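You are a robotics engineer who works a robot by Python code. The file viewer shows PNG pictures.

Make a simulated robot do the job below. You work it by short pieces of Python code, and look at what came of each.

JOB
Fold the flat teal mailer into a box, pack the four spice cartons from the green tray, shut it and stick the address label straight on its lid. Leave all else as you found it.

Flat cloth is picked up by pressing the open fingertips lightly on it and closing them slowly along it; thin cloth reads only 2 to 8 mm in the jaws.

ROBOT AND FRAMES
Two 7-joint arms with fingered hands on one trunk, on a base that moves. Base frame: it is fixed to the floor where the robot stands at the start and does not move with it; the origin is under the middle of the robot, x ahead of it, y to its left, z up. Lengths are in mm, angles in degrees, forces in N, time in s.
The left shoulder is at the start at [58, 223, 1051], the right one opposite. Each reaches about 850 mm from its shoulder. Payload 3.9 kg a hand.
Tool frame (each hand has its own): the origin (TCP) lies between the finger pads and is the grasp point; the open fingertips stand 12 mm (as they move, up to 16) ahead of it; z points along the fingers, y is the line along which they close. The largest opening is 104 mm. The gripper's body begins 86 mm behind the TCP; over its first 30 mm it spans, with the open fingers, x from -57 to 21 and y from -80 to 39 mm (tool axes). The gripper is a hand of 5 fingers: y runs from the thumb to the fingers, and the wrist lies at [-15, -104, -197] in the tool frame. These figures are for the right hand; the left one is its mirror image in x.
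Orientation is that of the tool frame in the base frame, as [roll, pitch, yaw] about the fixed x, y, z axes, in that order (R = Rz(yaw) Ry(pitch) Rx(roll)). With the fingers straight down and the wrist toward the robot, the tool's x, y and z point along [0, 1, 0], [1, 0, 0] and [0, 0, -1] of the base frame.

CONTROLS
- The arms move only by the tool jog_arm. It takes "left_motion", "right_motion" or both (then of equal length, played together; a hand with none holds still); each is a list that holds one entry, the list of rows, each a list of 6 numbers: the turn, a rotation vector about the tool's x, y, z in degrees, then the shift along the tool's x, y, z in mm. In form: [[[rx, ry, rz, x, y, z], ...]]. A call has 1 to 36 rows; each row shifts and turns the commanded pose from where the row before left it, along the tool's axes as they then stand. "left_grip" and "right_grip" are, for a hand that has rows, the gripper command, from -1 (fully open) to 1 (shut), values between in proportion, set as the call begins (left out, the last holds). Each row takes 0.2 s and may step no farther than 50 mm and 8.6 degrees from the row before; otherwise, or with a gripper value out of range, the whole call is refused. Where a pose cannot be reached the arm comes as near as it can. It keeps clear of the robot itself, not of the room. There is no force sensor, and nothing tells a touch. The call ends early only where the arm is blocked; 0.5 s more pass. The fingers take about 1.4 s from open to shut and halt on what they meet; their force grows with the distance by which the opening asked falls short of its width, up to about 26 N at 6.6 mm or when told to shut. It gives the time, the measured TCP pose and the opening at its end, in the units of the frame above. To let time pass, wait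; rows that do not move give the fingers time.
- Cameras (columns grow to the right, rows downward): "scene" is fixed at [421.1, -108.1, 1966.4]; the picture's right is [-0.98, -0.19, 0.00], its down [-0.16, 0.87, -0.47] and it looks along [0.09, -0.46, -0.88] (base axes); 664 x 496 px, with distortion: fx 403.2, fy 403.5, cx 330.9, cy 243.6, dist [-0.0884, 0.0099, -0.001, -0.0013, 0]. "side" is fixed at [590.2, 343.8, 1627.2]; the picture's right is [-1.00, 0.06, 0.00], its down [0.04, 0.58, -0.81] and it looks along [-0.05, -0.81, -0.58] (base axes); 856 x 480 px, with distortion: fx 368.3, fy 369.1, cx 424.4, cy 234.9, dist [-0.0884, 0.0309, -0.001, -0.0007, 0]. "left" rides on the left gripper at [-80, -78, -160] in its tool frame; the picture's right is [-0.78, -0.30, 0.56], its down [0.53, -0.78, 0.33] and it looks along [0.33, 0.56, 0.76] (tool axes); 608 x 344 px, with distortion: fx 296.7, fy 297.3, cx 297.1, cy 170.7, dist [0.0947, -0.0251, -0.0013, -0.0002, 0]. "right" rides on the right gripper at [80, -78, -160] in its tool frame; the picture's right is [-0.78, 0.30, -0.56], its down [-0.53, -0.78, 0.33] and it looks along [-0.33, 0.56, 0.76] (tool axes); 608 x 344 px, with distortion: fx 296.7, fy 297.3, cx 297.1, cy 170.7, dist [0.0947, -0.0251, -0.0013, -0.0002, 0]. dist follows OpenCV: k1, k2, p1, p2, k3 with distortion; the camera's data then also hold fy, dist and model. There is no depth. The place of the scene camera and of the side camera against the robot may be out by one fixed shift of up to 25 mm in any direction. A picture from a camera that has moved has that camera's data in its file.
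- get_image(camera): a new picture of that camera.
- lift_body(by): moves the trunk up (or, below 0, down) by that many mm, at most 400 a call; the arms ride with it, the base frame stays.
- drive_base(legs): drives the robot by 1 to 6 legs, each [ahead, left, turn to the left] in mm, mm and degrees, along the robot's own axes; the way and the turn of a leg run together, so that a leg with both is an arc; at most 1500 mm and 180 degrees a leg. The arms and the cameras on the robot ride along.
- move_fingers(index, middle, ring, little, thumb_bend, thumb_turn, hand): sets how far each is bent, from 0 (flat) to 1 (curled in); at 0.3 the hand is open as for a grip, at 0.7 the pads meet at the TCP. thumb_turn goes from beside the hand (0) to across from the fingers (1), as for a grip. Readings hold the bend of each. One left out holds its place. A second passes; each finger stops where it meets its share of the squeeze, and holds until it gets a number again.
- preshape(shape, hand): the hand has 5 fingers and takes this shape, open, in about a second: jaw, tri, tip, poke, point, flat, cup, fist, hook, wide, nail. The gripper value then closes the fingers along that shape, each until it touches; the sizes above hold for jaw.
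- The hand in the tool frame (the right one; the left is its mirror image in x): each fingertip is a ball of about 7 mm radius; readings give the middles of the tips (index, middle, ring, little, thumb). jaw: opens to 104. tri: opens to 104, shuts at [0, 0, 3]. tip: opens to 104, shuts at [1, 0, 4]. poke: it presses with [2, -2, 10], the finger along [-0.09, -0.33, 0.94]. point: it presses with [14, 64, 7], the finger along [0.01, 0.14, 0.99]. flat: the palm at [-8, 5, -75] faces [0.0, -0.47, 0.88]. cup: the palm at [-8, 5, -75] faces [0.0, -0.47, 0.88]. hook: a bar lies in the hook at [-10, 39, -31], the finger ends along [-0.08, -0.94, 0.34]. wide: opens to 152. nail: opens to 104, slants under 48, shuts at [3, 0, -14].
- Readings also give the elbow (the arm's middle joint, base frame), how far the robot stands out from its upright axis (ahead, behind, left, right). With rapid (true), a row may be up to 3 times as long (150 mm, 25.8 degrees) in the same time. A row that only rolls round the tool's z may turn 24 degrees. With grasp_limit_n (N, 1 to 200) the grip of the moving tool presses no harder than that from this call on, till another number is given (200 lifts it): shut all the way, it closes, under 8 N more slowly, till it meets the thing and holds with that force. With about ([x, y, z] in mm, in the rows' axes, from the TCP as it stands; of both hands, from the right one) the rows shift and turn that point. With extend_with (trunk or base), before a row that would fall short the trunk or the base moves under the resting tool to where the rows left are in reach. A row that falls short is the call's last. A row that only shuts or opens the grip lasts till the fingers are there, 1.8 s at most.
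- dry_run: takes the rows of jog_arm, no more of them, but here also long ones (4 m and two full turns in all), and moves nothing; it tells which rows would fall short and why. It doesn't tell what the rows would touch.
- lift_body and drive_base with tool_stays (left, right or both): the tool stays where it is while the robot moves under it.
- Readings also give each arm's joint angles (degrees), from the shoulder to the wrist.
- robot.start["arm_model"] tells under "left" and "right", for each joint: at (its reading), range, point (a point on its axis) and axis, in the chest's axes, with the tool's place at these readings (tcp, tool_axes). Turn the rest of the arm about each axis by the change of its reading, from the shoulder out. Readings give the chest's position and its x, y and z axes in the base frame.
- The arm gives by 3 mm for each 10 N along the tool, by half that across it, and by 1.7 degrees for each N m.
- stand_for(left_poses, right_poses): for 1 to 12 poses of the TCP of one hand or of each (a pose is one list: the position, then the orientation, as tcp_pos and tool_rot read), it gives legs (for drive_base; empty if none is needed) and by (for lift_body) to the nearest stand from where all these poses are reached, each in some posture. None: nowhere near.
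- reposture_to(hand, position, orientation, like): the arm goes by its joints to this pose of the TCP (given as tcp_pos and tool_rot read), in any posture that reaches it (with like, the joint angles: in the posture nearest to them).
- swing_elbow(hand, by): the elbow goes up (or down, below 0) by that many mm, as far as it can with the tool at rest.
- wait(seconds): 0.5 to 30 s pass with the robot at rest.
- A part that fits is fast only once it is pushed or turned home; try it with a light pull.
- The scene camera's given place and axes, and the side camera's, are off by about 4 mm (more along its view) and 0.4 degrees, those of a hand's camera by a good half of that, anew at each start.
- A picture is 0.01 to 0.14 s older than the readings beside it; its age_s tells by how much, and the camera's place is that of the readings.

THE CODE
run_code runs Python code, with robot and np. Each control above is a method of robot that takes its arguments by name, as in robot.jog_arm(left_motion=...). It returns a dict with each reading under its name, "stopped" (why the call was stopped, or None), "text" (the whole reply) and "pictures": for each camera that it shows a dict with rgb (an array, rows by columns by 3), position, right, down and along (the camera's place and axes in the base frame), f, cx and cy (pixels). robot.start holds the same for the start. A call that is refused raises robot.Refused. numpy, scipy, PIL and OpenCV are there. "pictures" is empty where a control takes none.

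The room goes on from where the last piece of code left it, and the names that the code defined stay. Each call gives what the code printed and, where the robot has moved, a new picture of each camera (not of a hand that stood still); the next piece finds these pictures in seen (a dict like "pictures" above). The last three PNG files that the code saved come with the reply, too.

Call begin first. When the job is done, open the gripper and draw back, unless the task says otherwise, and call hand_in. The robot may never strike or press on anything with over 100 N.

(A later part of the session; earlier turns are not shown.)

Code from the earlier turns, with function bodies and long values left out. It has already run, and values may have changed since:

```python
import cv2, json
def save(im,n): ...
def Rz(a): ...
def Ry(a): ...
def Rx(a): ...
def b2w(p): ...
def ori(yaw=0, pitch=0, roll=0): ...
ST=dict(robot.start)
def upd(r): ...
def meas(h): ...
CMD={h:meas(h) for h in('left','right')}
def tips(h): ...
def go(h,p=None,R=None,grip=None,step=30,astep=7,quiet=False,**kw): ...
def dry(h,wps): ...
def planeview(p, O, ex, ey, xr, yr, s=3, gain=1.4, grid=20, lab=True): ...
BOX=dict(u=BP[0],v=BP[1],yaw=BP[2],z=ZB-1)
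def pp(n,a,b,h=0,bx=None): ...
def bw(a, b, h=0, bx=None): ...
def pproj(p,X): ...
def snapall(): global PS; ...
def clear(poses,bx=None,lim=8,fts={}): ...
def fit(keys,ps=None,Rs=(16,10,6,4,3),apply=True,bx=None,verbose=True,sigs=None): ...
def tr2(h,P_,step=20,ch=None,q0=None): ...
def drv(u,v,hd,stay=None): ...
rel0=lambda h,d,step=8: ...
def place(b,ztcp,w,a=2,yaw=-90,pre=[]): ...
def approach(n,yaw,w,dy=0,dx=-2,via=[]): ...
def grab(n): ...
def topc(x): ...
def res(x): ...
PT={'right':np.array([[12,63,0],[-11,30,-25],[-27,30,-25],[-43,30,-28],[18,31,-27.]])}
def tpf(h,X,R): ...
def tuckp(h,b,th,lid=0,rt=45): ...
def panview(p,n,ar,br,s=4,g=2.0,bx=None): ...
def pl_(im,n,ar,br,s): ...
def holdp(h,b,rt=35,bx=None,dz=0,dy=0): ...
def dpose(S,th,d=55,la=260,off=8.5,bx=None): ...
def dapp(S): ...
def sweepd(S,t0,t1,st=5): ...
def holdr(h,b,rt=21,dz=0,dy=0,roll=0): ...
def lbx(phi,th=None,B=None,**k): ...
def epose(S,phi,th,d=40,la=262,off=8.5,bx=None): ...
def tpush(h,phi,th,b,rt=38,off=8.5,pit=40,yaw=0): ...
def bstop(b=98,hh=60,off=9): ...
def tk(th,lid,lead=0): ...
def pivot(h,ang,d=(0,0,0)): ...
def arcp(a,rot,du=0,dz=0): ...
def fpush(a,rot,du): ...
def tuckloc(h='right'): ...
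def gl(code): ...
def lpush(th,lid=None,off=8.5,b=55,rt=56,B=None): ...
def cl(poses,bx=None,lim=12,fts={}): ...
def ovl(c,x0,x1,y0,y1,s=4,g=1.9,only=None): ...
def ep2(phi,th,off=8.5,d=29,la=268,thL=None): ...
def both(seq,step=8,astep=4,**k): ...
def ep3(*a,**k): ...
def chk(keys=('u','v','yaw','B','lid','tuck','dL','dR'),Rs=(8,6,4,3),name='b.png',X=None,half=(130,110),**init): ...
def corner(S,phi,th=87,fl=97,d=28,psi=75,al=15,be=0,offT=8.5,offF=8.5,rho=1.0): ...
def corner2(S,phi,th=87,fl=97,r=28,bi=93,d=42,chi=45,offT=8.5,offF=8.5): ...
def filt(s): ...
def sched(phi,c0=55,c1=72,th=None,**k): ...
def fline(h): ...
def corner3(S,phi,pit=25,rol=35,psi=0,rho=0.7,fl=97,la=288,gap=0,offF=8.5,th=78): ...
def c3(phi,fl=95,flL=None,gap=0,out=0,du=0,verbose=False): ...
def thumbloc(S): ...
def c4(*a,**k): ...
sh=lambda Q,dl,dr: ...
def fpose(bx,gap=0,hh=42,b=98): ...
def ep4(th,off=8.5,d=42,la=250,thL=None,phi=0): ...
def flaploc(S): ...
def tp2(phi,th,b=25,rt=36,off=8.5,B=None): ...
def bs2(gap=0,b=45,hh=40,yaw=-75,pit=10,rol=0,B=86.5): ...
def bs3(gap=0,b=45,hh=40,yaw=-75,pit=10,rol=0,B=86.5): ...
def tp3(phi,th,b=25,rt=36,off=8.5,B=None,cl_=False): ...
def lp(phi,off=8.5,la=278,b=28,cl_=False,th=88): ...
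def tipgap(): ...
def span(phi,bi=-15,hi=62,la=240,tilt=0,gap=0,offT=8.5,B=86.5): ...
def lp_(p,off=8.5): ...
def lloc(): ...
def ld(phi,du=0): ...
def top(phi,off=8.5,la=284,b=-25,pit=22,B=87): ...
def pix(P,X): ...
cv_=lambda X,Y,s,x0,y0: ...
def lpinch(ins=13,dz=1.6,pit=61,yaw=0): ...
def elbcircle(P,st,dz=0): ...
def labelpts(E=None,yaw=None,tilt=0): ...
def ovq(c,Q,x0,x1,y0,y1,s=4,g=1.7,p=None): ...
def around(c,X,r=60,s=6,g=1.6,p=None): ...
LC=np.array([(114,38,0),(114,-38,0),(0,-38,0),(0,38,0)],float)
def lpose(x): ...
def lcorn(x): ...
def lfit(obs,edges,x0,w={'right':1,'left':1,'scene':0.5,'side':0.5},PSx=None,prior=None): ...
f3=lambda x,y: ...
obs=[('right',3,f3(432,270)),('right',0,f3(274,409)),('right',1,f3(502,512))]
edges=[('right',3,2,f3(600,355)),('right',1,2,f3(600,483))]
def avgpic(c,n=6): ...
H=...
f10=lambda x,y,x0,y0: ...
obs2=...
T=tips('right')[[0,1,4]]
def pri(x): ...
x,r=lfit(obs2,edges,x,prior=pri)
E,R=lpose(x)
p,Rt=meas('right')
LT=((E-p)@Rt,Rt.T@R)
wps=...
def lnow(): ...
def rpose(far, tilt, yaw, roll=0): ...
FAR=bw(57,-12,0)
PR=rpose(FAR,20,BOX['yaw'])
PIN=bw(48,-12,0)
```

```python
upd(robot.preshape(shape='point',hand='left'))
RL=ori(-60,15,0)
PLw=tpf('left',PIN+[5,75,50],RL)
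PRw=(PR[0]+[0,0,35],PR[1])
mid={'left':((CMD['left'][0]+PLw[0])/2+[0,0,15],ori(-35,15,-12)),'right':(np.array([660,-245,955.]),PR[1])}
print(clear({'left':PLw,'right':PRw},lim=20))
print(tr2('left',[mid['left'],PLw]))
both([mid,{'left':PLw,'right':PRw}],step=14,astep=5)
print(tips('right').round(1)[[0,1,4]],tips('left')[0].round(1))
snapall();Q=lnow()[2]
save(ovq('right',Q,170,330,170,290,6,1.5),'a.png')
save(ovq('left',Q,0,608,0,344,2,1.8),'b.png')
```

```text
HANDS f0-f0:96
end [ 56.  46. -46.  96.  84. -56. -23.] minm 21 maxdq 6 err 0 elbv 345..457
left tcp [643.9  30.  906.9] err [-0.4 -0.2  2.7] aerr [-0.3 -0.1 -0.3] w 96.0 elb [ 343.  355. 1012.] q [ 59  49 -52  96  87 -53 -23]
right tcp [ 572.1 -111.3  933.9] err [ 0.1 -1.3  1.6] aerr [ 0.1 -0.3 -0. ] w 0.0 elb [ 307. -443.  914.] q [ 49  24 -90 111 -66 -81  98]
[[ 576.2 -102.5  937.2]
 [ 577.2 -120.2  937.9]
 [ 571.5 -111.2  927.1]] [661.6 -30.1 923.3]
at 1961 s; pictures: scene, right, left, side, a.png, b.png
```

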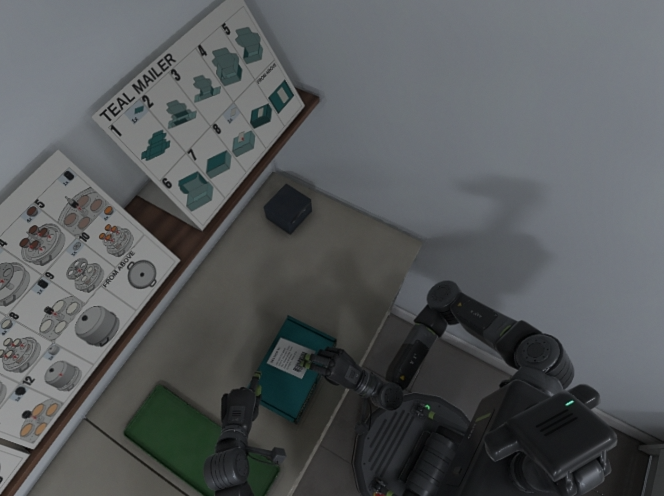

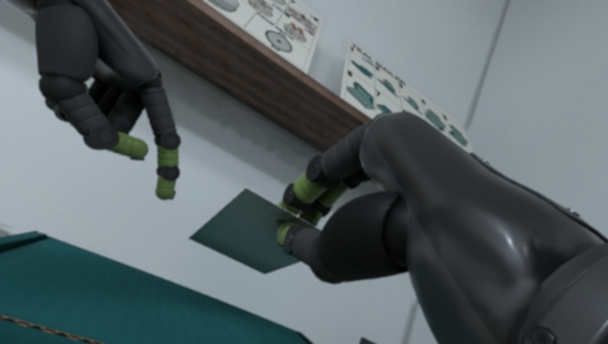

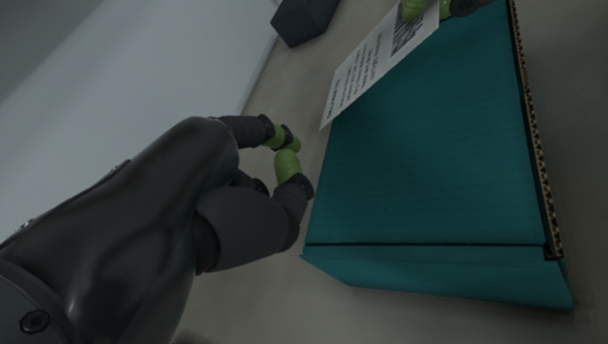

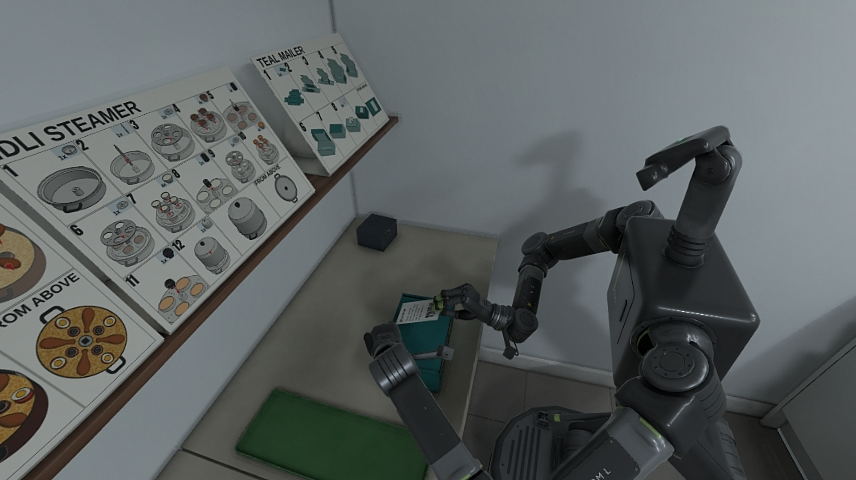

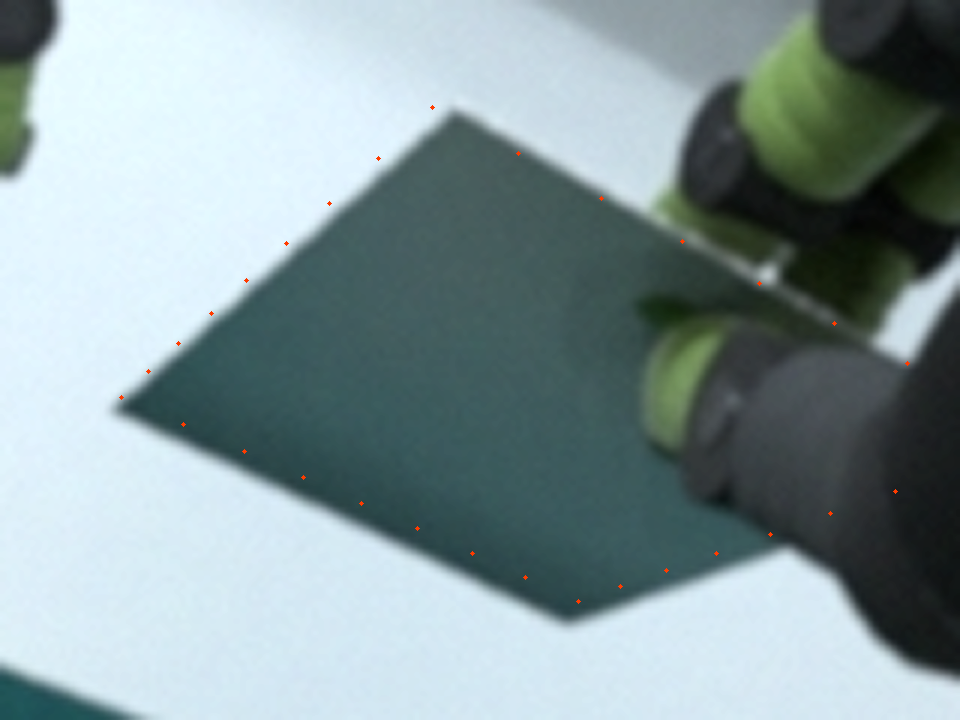

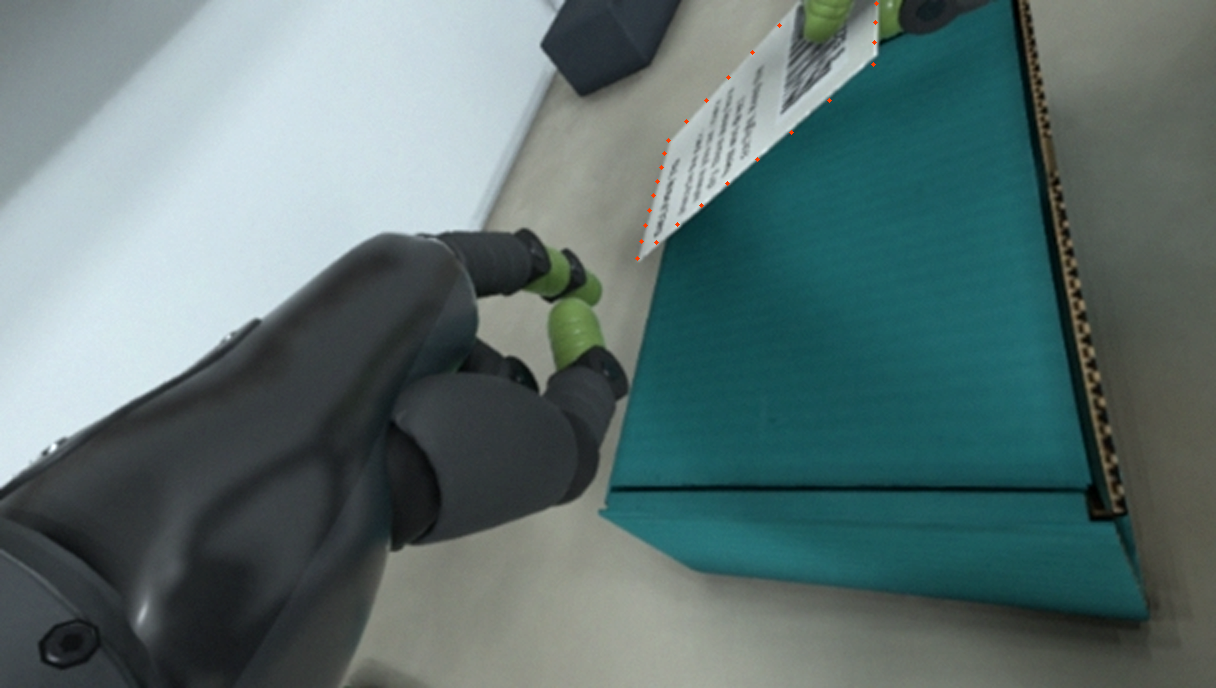

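```python
fs=lambda x,y,x0,y0,s:(x0+(x+.5)/s-.5,y0+(y+.5)/s-.5)
def refine_edges(c,Q,skip=None,rng=4,ids=((0,1),(1,2),(2,3),(3,0)),thr=6,n=14):
    p=PS[c];g=cv2.GaussianBlur(p['rgb'].astype(np.float32),(0,0),0.7);out=[]
    for i,j in ids:
        ts=np.linspace(0.08,0.92,n);X=Q[i]+(Q[j]-Q[i])*ts[:,None]
        uv=pproj(p,X)[0];uv2=pproj(p,X+(Q[j]-Q[i])*0.01)[0]
        for a,b in zip(uv,uv2):
            d=(b-a)/np.linalg.norm(b-a);nn=np.array([-d[1],d[0]]);s=np.arange(-rng,rng+.01,.25)
            P=a+s[:,None]*nn
            if P.min()<2 or P[:,0].max()>g.shape[1]-3 or P[:,1].max()>g.shape[0]-3: continue
            v=cv2.remap(g,P[:,0:1].astype(np.float32),P[:,1:2].astype(np.float32),cv2.INTER_LINEAR)[:,0]
            gr=np.linalg.norm(v[4:]-v[:-4],axis=1);k=gr.argmax()
            if gr[k]>thr and 0<k<len(gr)-1:
                w=np.maximum(gr-0.7*gr[k],0)*(np.abs(np.arange(len(gr))-k)<=4);out.append((c,i,j,a+nn*(s[2:-2]*w).sum()/w.sum()))
    return out
obs3=[('right',3,fs(456,110,170,170,6)),('right',0,fs(112,408,170,170,6)),('right',1,fs(570,625,170,170,6)),('left',0,fs(637,262,0,0,2)),('left',1,fs(668,141,0,0,2)),('left',3,fs(880,55,0,0,2))]
x0=np.r_[lnow()[0],2.3,20,0]
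x,r=lfit(obs3,[],x0);print(x.round(1),r.round(1))
Q=lcorn(x)
ed=refine_edges('left',Q,ids=((0,1),(3,0)),rng=3)+refine_edges('scene',Q,ids=((0,1),(3,0),(1,2)),rng=2.5)+refine_edges('right',Q,ids=((0,1),(3,0)),rng=3)
x,r=lfit(obs3,ed,x);print(x.round(1),np.median(np.abs(r)))
for cs in (['left'],['right'],['scene'],['left','right']):
    xx,r=lfit([o for o in obs3 if o[0] in cs],[e for e in ed if e[0] in cs],x,prior=lambda z:(z-x)*[.05,.05,.3,.02,.1,.1]);print(cs,xx.round(1))
for cs in (['left'],['scene','side'],['left','right','scene','side']):
    fit(['u','v','yaw'],ps=[PS[c] for c in cs],Rs=(6,4,3),apply=False)
LX=x
save(planeview(PS['scene'],[609,-94,861],[0,-1,0],[1,0,0],(-150,150),(-110,110),s=4,gain=1.8,grid=0),'a.png')
save(ovq('left',lcorn(x),280,608,0,200,4,1.8),'b.png')
```

```text
[ 559.3 -111.7  935.7    3.7   20.4    1.1] [-0.   0.6  0.3 -0.8 -0.2 -1.8  2.  -1.4  1.3  1.4 -1.   0.3]
[ 560.5 -111.9  935.5    3.8   20.7    1.3] 0.2136126795372186
['left'] [ 557.4 -106.6  939.5    3.2   20.7    0.8]
['right'] [ 557.6 -111.3  935.6    3.5   20.9    1.5]
['scene'] [ 559.9 -110.8  935.7    3.2   20.4   -0.4]
['left', 'right'] [ 560.6 -111.9  935.5    3.8   20.7    1.3]
fit u=611.4(0.4) v=-91.9(0.9) yaw=2.5(0.3) n 184 med 0.91
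fit u=609.6(0.9) v=-94.1(0.8) yaw=0.6(0.6) n 274 med 0.84
fit u=611.4(0.4) v=-93.8(0.6) yaw=2.3(0.3) n 491 med 1.26
at 1961 s; pictures: a.png, b.png
```

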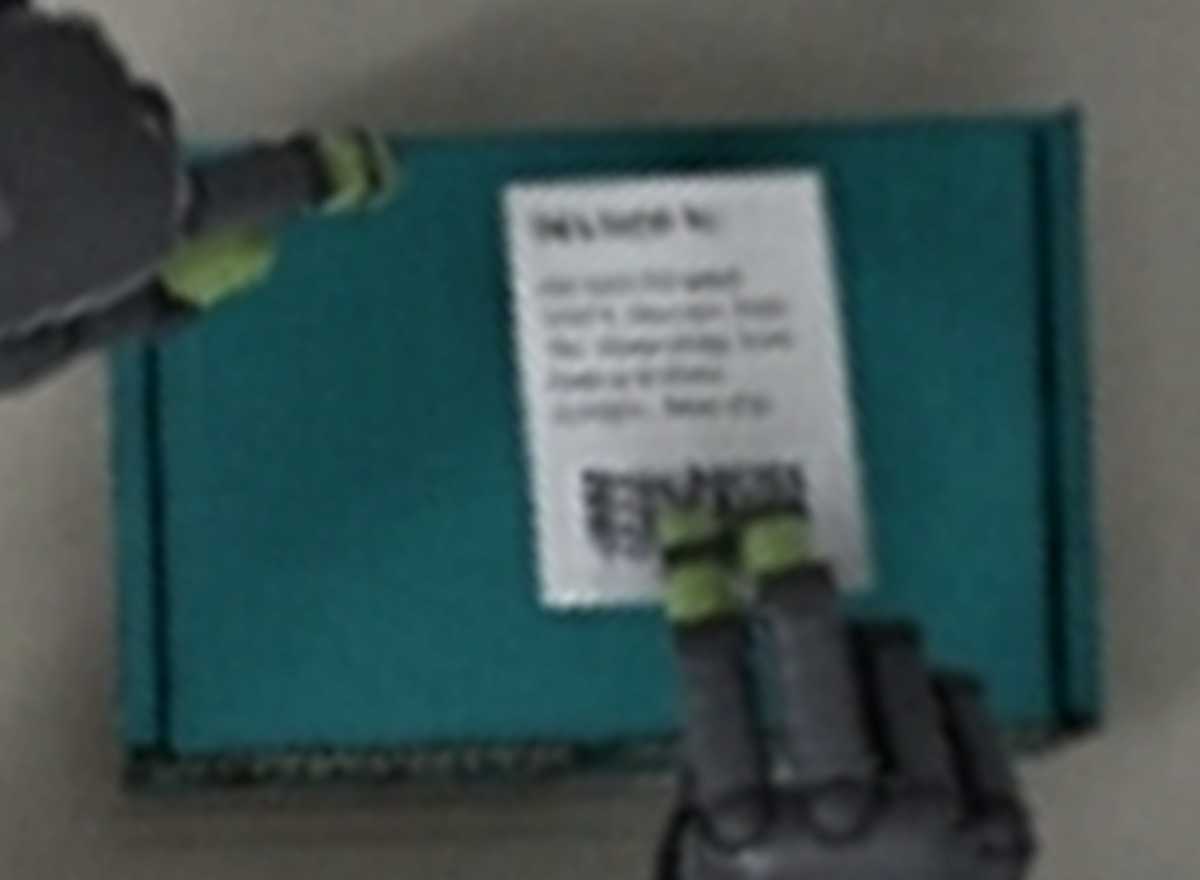

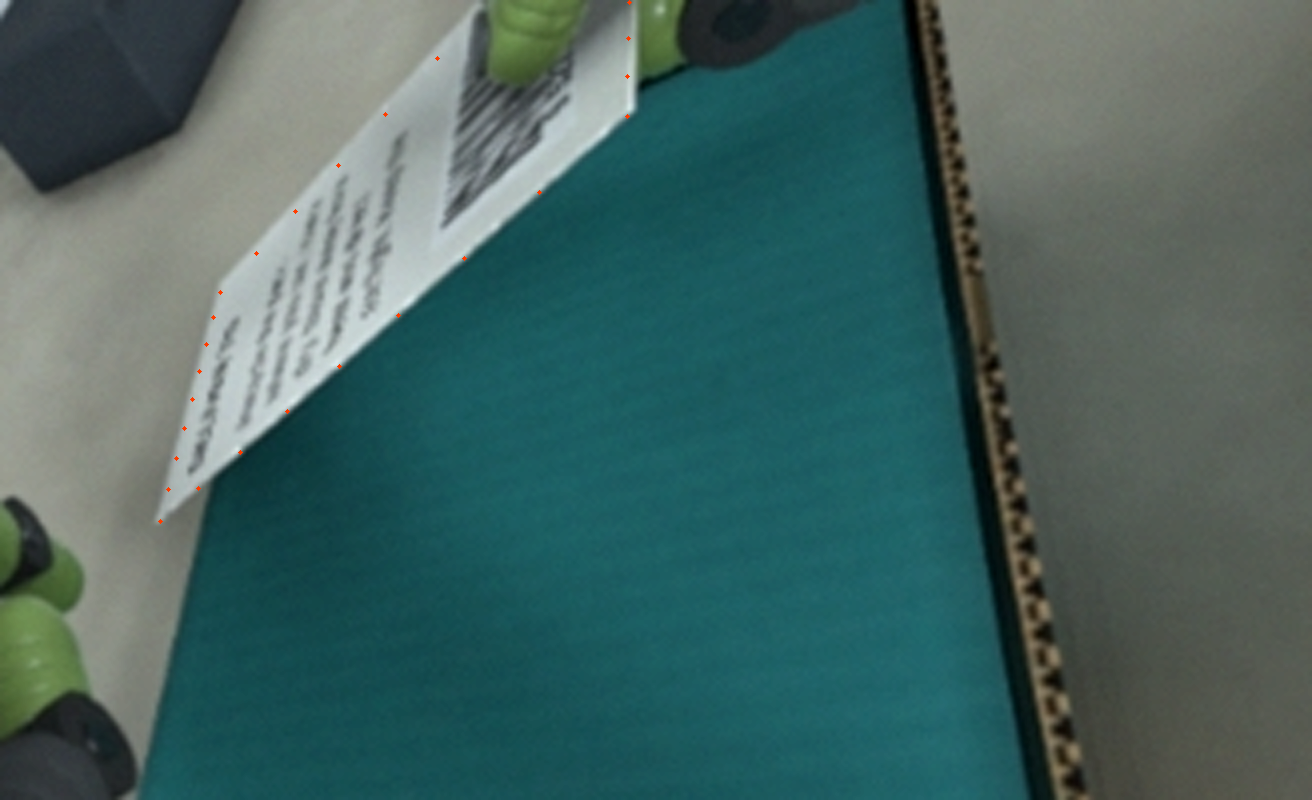

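```python
xx=np.array([559.5,-111.3,935.6,3.4,20.7,1.0])
p,Rt=meas('right');E,R=lpose(xx);LT=((E-p)@Rt,Rt.T@R)
BOX.update(u=610.5,v=-94,yaw=2.2)
FAR=bw(57,-12,0);FAR[2]=865
PR=rpose(FAR,19,2.2);print(PR[0])
PLw2=tpf('left',PIN+[3,45,35],RL)
both([{'left':PLw2,'right':PR}],step=6,astep=2)
print(tips('right').round(1)[[0,1,4]],tips('left')[0].round(1))
snapall();Q=lnow()[2];print(Q.round(1))
save(ovq('right',Q,150,350,150,310,5,1.8),'a.png')
save(ovq('left',Q,280,608,0,260,4,1.8),'b.png')
save(planeview(PS['scene'],[609,-94,861],[0,-1,0],[1,0,0],(-150,150),(-110,110),s=4,gain=1.8,grid=0),'c.png')
```

```text
[ 572.8 -108.2  900.8]
left tcp [642.8  -0.2 890. ] err [ 0.6 -0.4  0.8] aerr [-0.2 -0.  -0.4] w 96.0 elb [ 353.  335. 1002.] q [ 59  45 -54  96  82 -51 -20]
right tcp [ 572.4 -110.9  901.6] err [-0.5 -2.7  0.8] aerr [ 0.2 -0.  -0.1] w 0.0 elb [ 301. -432.  903.] q [ 47  22 -92 105 -71 -82 103]
[[ 576.5 -102.1  905. ]
 [ 577.2 -119.8  905.8]
 [ 572.  -110.9  894.8]] [660.5 -60.3 906.3]
[[ 666.1  -68.6  866. ]
 [ 668.9 -144.6  865.7]
 [ 561.1 -148.6  902.8]
 [ 558.4  -72.7  903. ]]
at 1963 s; pictures: scene, right, left, side, a.png, b.png, c.png
```

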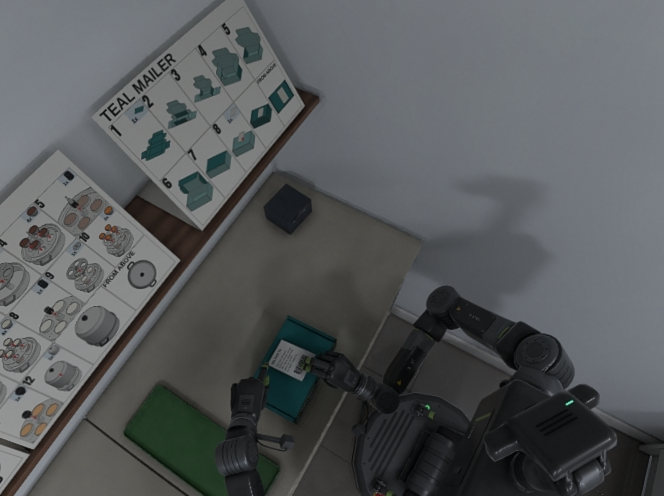

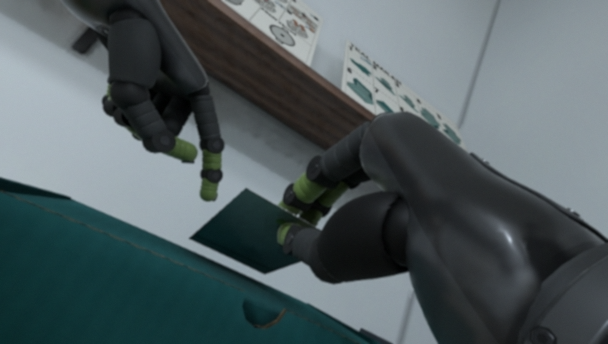

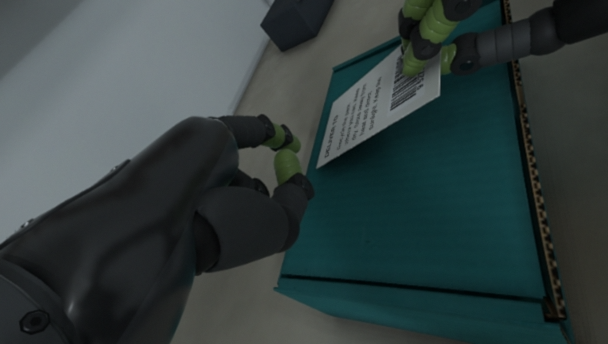

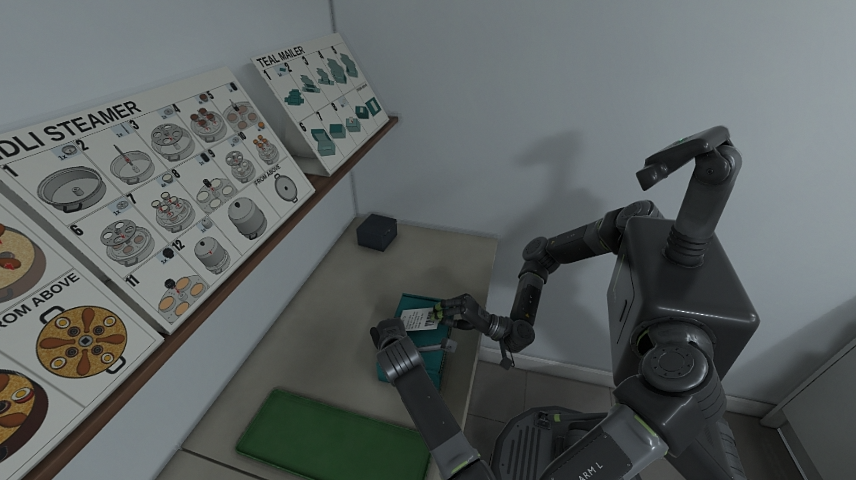

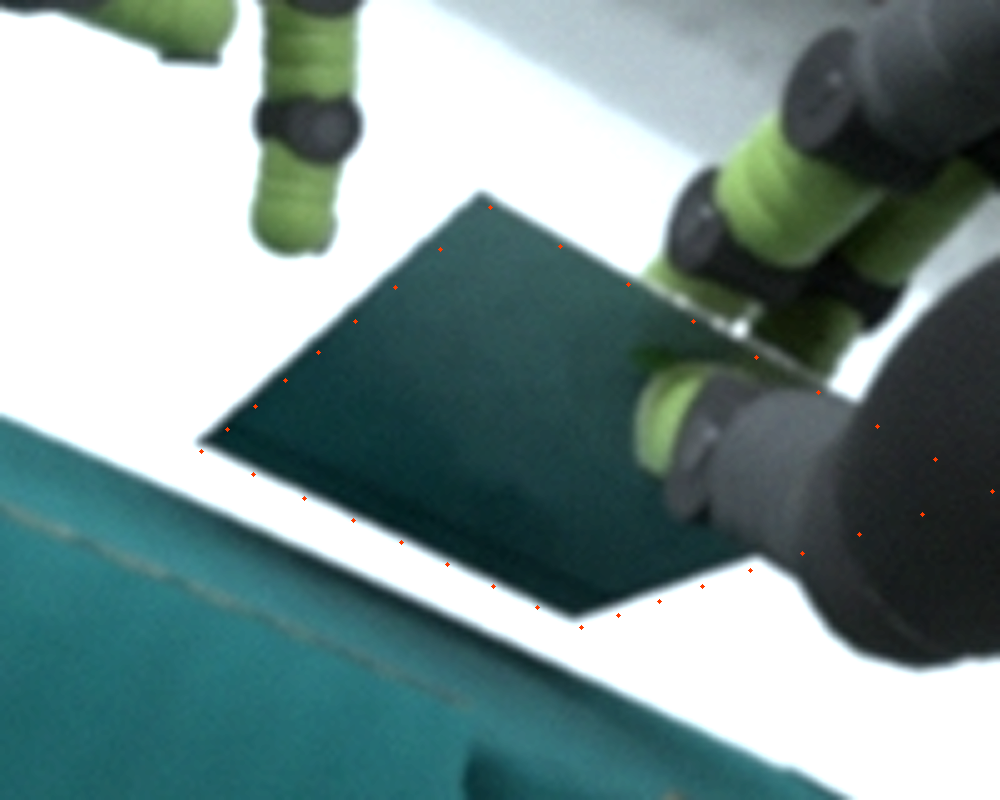

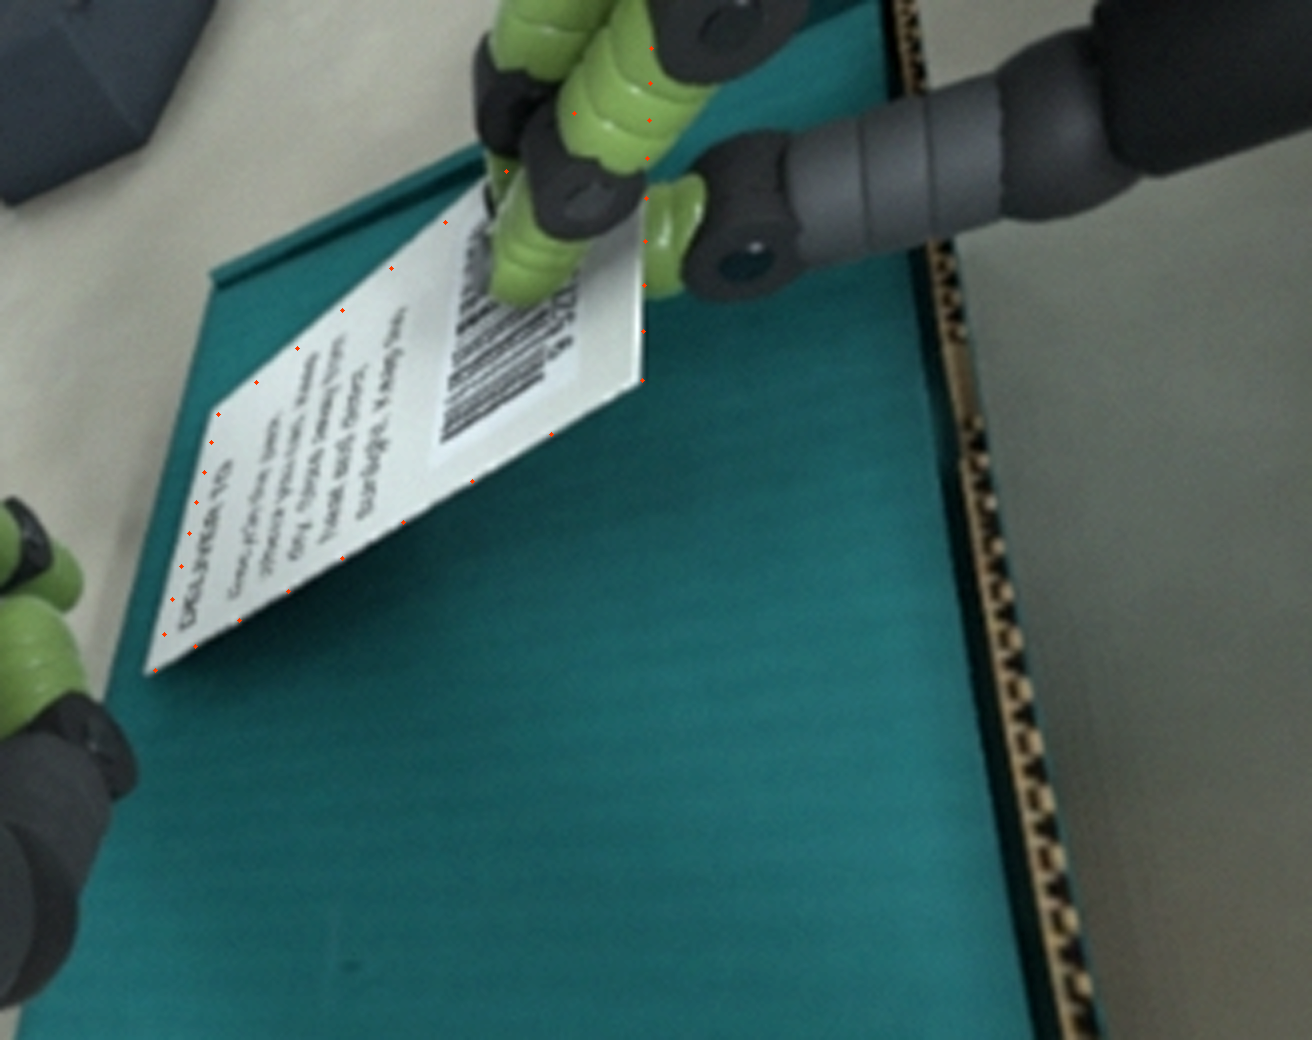

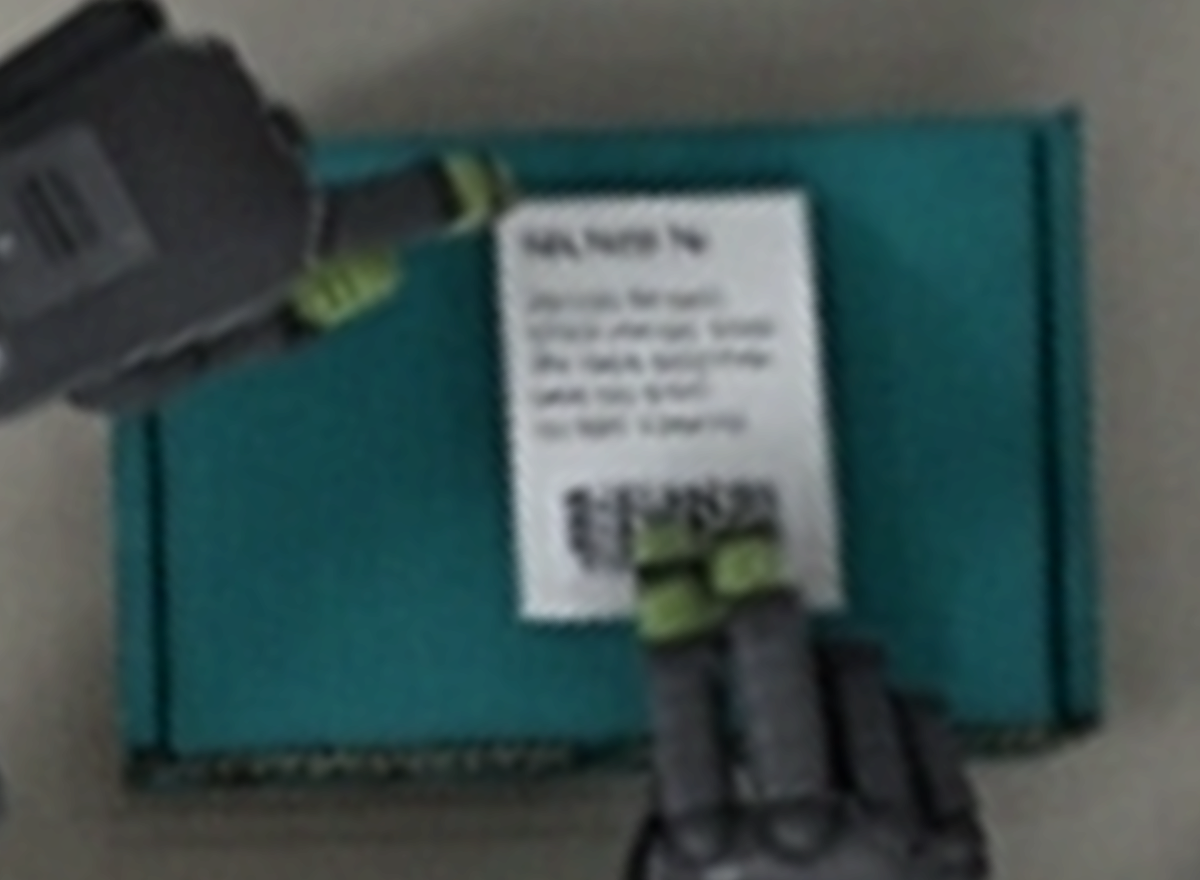

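```python
FAR=bw(57,-11,0);FAR[2]=857.5
PR=rpose(FAR,21.5,2.2);print(PR[0],clear({'right':PR},lim=20))
PIN=np.array([660,-104.5,878.])
both([{'left':tpf('left',PIN+[0,10,15],RL),'right':PR},{'left':tpf('left',PIN,RL),'right':PR}],step=5,astep=1)
print(tips('right').round(1)[[0,1,4]],tips('left')[0].round(1))
snapall();Q=lnow()[2];print(Q.round(1))
save(ovq('right',Q,150,350,150,310,5,1.8),'a.png')
save(ovq('left',Q,240,608,0,300,3,1.8),'b.png')
save(planeview(PS['scene'],[609,-94,859],[0,-1,0],[1,0,0],(-150,150),(-110,110),s=4,gain=1.8,grid=0),'c.png')
```

```text
[ 574.4 -107.1  897.4] r.th-F:12 r.th-lid:19
left tcp [641.2 -46.3 862.2] err [-0.4 -1.4  0.5] aerr [-0.2 -0.1 -0.3] w 96.0 elb [368. 308. 987.] q [ 59  39 -58  94  75 -48 -14]
right tcp [ 573.7 -108.7  898.2] err [-0.7 -1.6  0.8] aerr [ 0.1 -0.2 -0.1] w 0.0 elb [ 302. -434.  899.] q [ 46  22 -91 106 -69 -82 101]
[[ 578.   -99.9  901.4]
 [ 578.8 -117.6  902.3]
 [ 573.1 -108.7  891.4]] [ 659.  -106.3  878.5]
[[ 666.   -66.5  858.7]
 [ 668.7 -142.5  858.6]
 [ 562.5 -146.4  899.9]
 [ 559.8  -70.4  900.1]]
at 1966 s; pictures: scene, right, left, side, a.png, b.png, c.png
```

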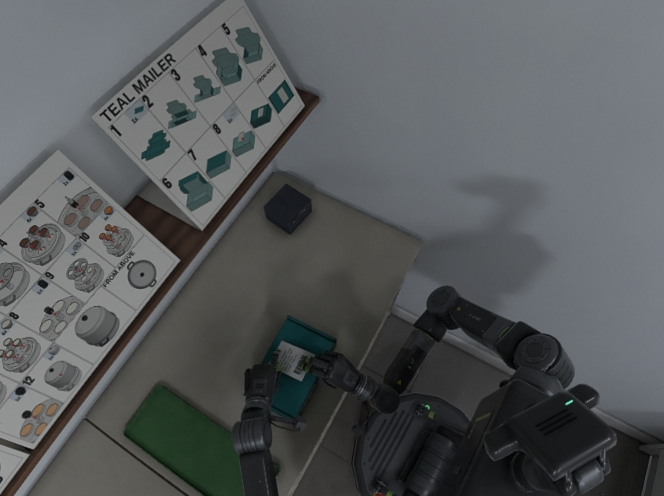

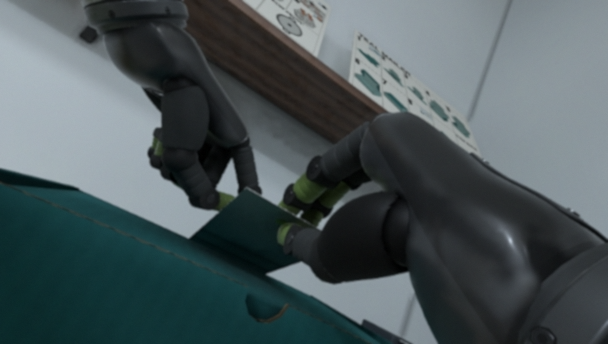

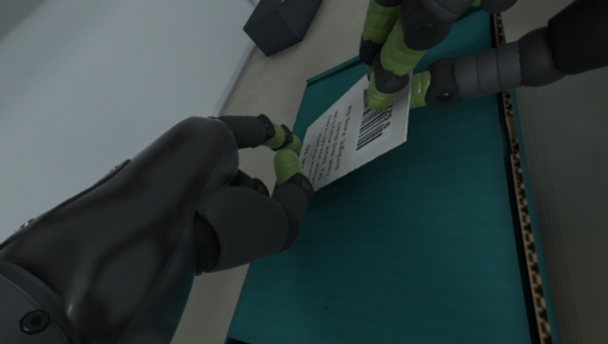

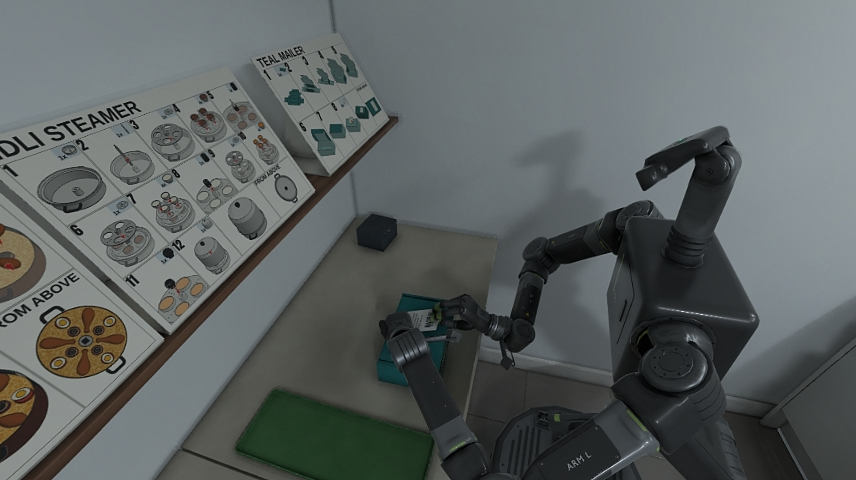

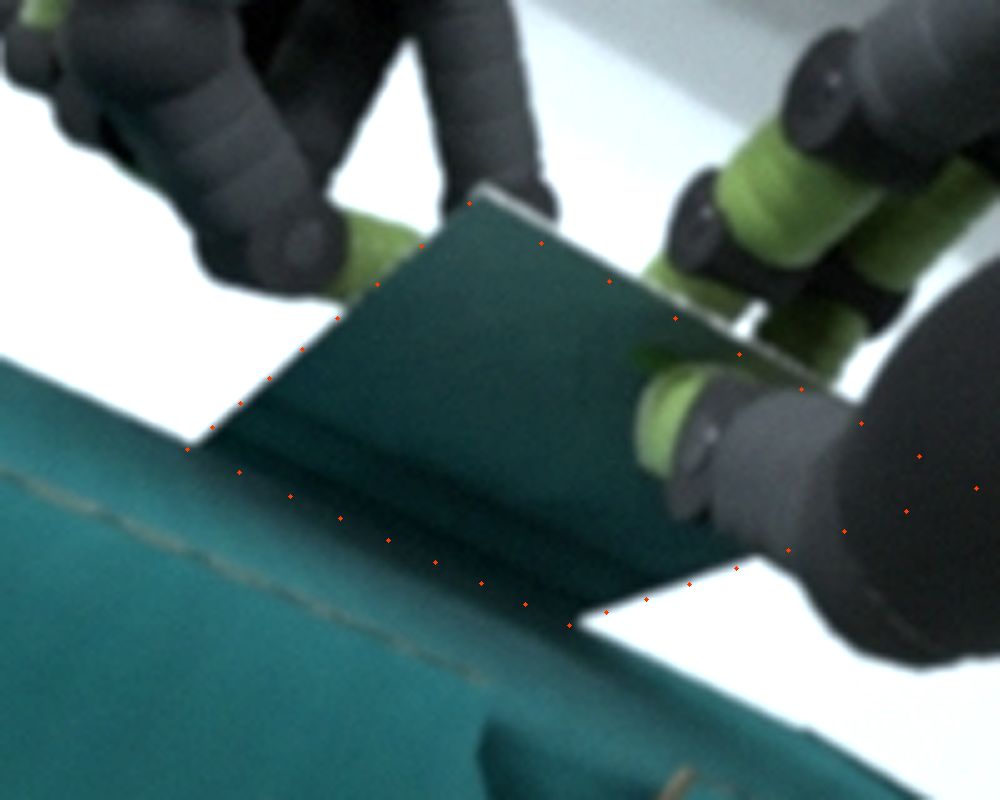

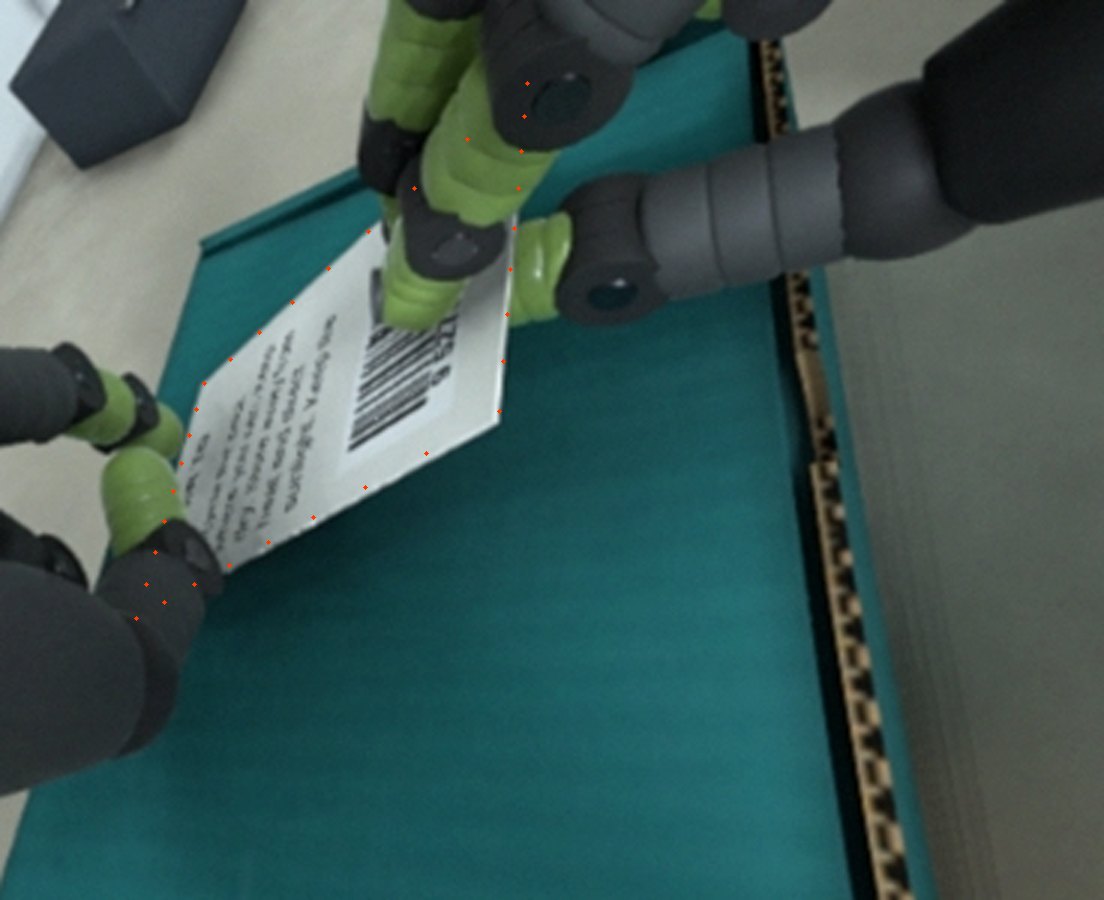

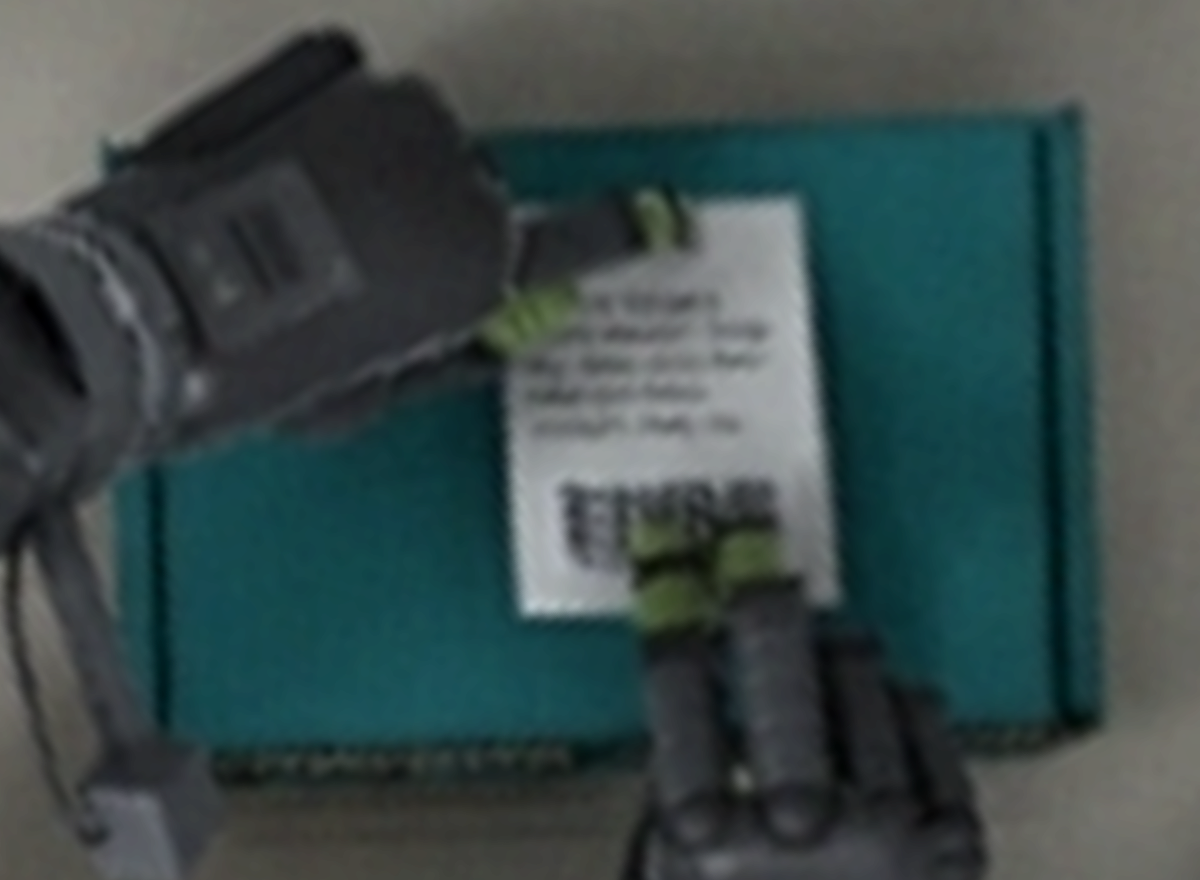

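```python
for z in (871,869,867,865.5):
    P_=tpf('left',np.array([659.5,-104,z]),RL);go('left',P_[0],P_[1],step=3,quiet=True)
    print(z,'tip',tips('left')[0].round(1),'tcp err',(meas('left')[0]-CMD['left'][0]).round(1),'tool tip',np.array(ST['left_fingertips'][0]),'R',tips('right')[4].round(1))
    if tips('left')[0][2]-z>2.5: break
snapall();Q=lnow()[2]
save(ovq('right',Q,150,350,150,310,5,1.8),'a.png')
save(ovq('left',Q,240,608,0,300,3,1.8),'b.png')
save(planeview(PS['scene'],[609,-94,859],[0,-1,0],[1,0,0],(-150,150),(-110,110),s=4,gain=1.8,grid=0),'c.png')
```

```text
871 tip [ 659.1 -105.7  872. ] tcp err [ 0.2 -1.3  1. ] tool tip [-14.3  63.1   0.3] R [ 573.  -108.6  891.4]
869 tip [ 658.6 -106.8  870.4] tcp err [-1.3 -2.7  0.5] tool tip [-13.3  63.6  -0.3] R [ 572.9 -108.6  891.4]
867 tip [ 658.2 -105.9  869.3] tcp err [-1.4 -1.2  0.5] tool tip [-14.   64.2  -0.7] R [ 572.9 -108.6  891.3]
865.5 tip [ 658.6 -106.6  868.4] tcp err [-1.4 -1.   1.8] tool tip [-14.2  64.9   0.3] R [ 572.9 -108.5  891.3]
at 1970 s; pictures: scene, left, side, a.png, b.png, c.png
```

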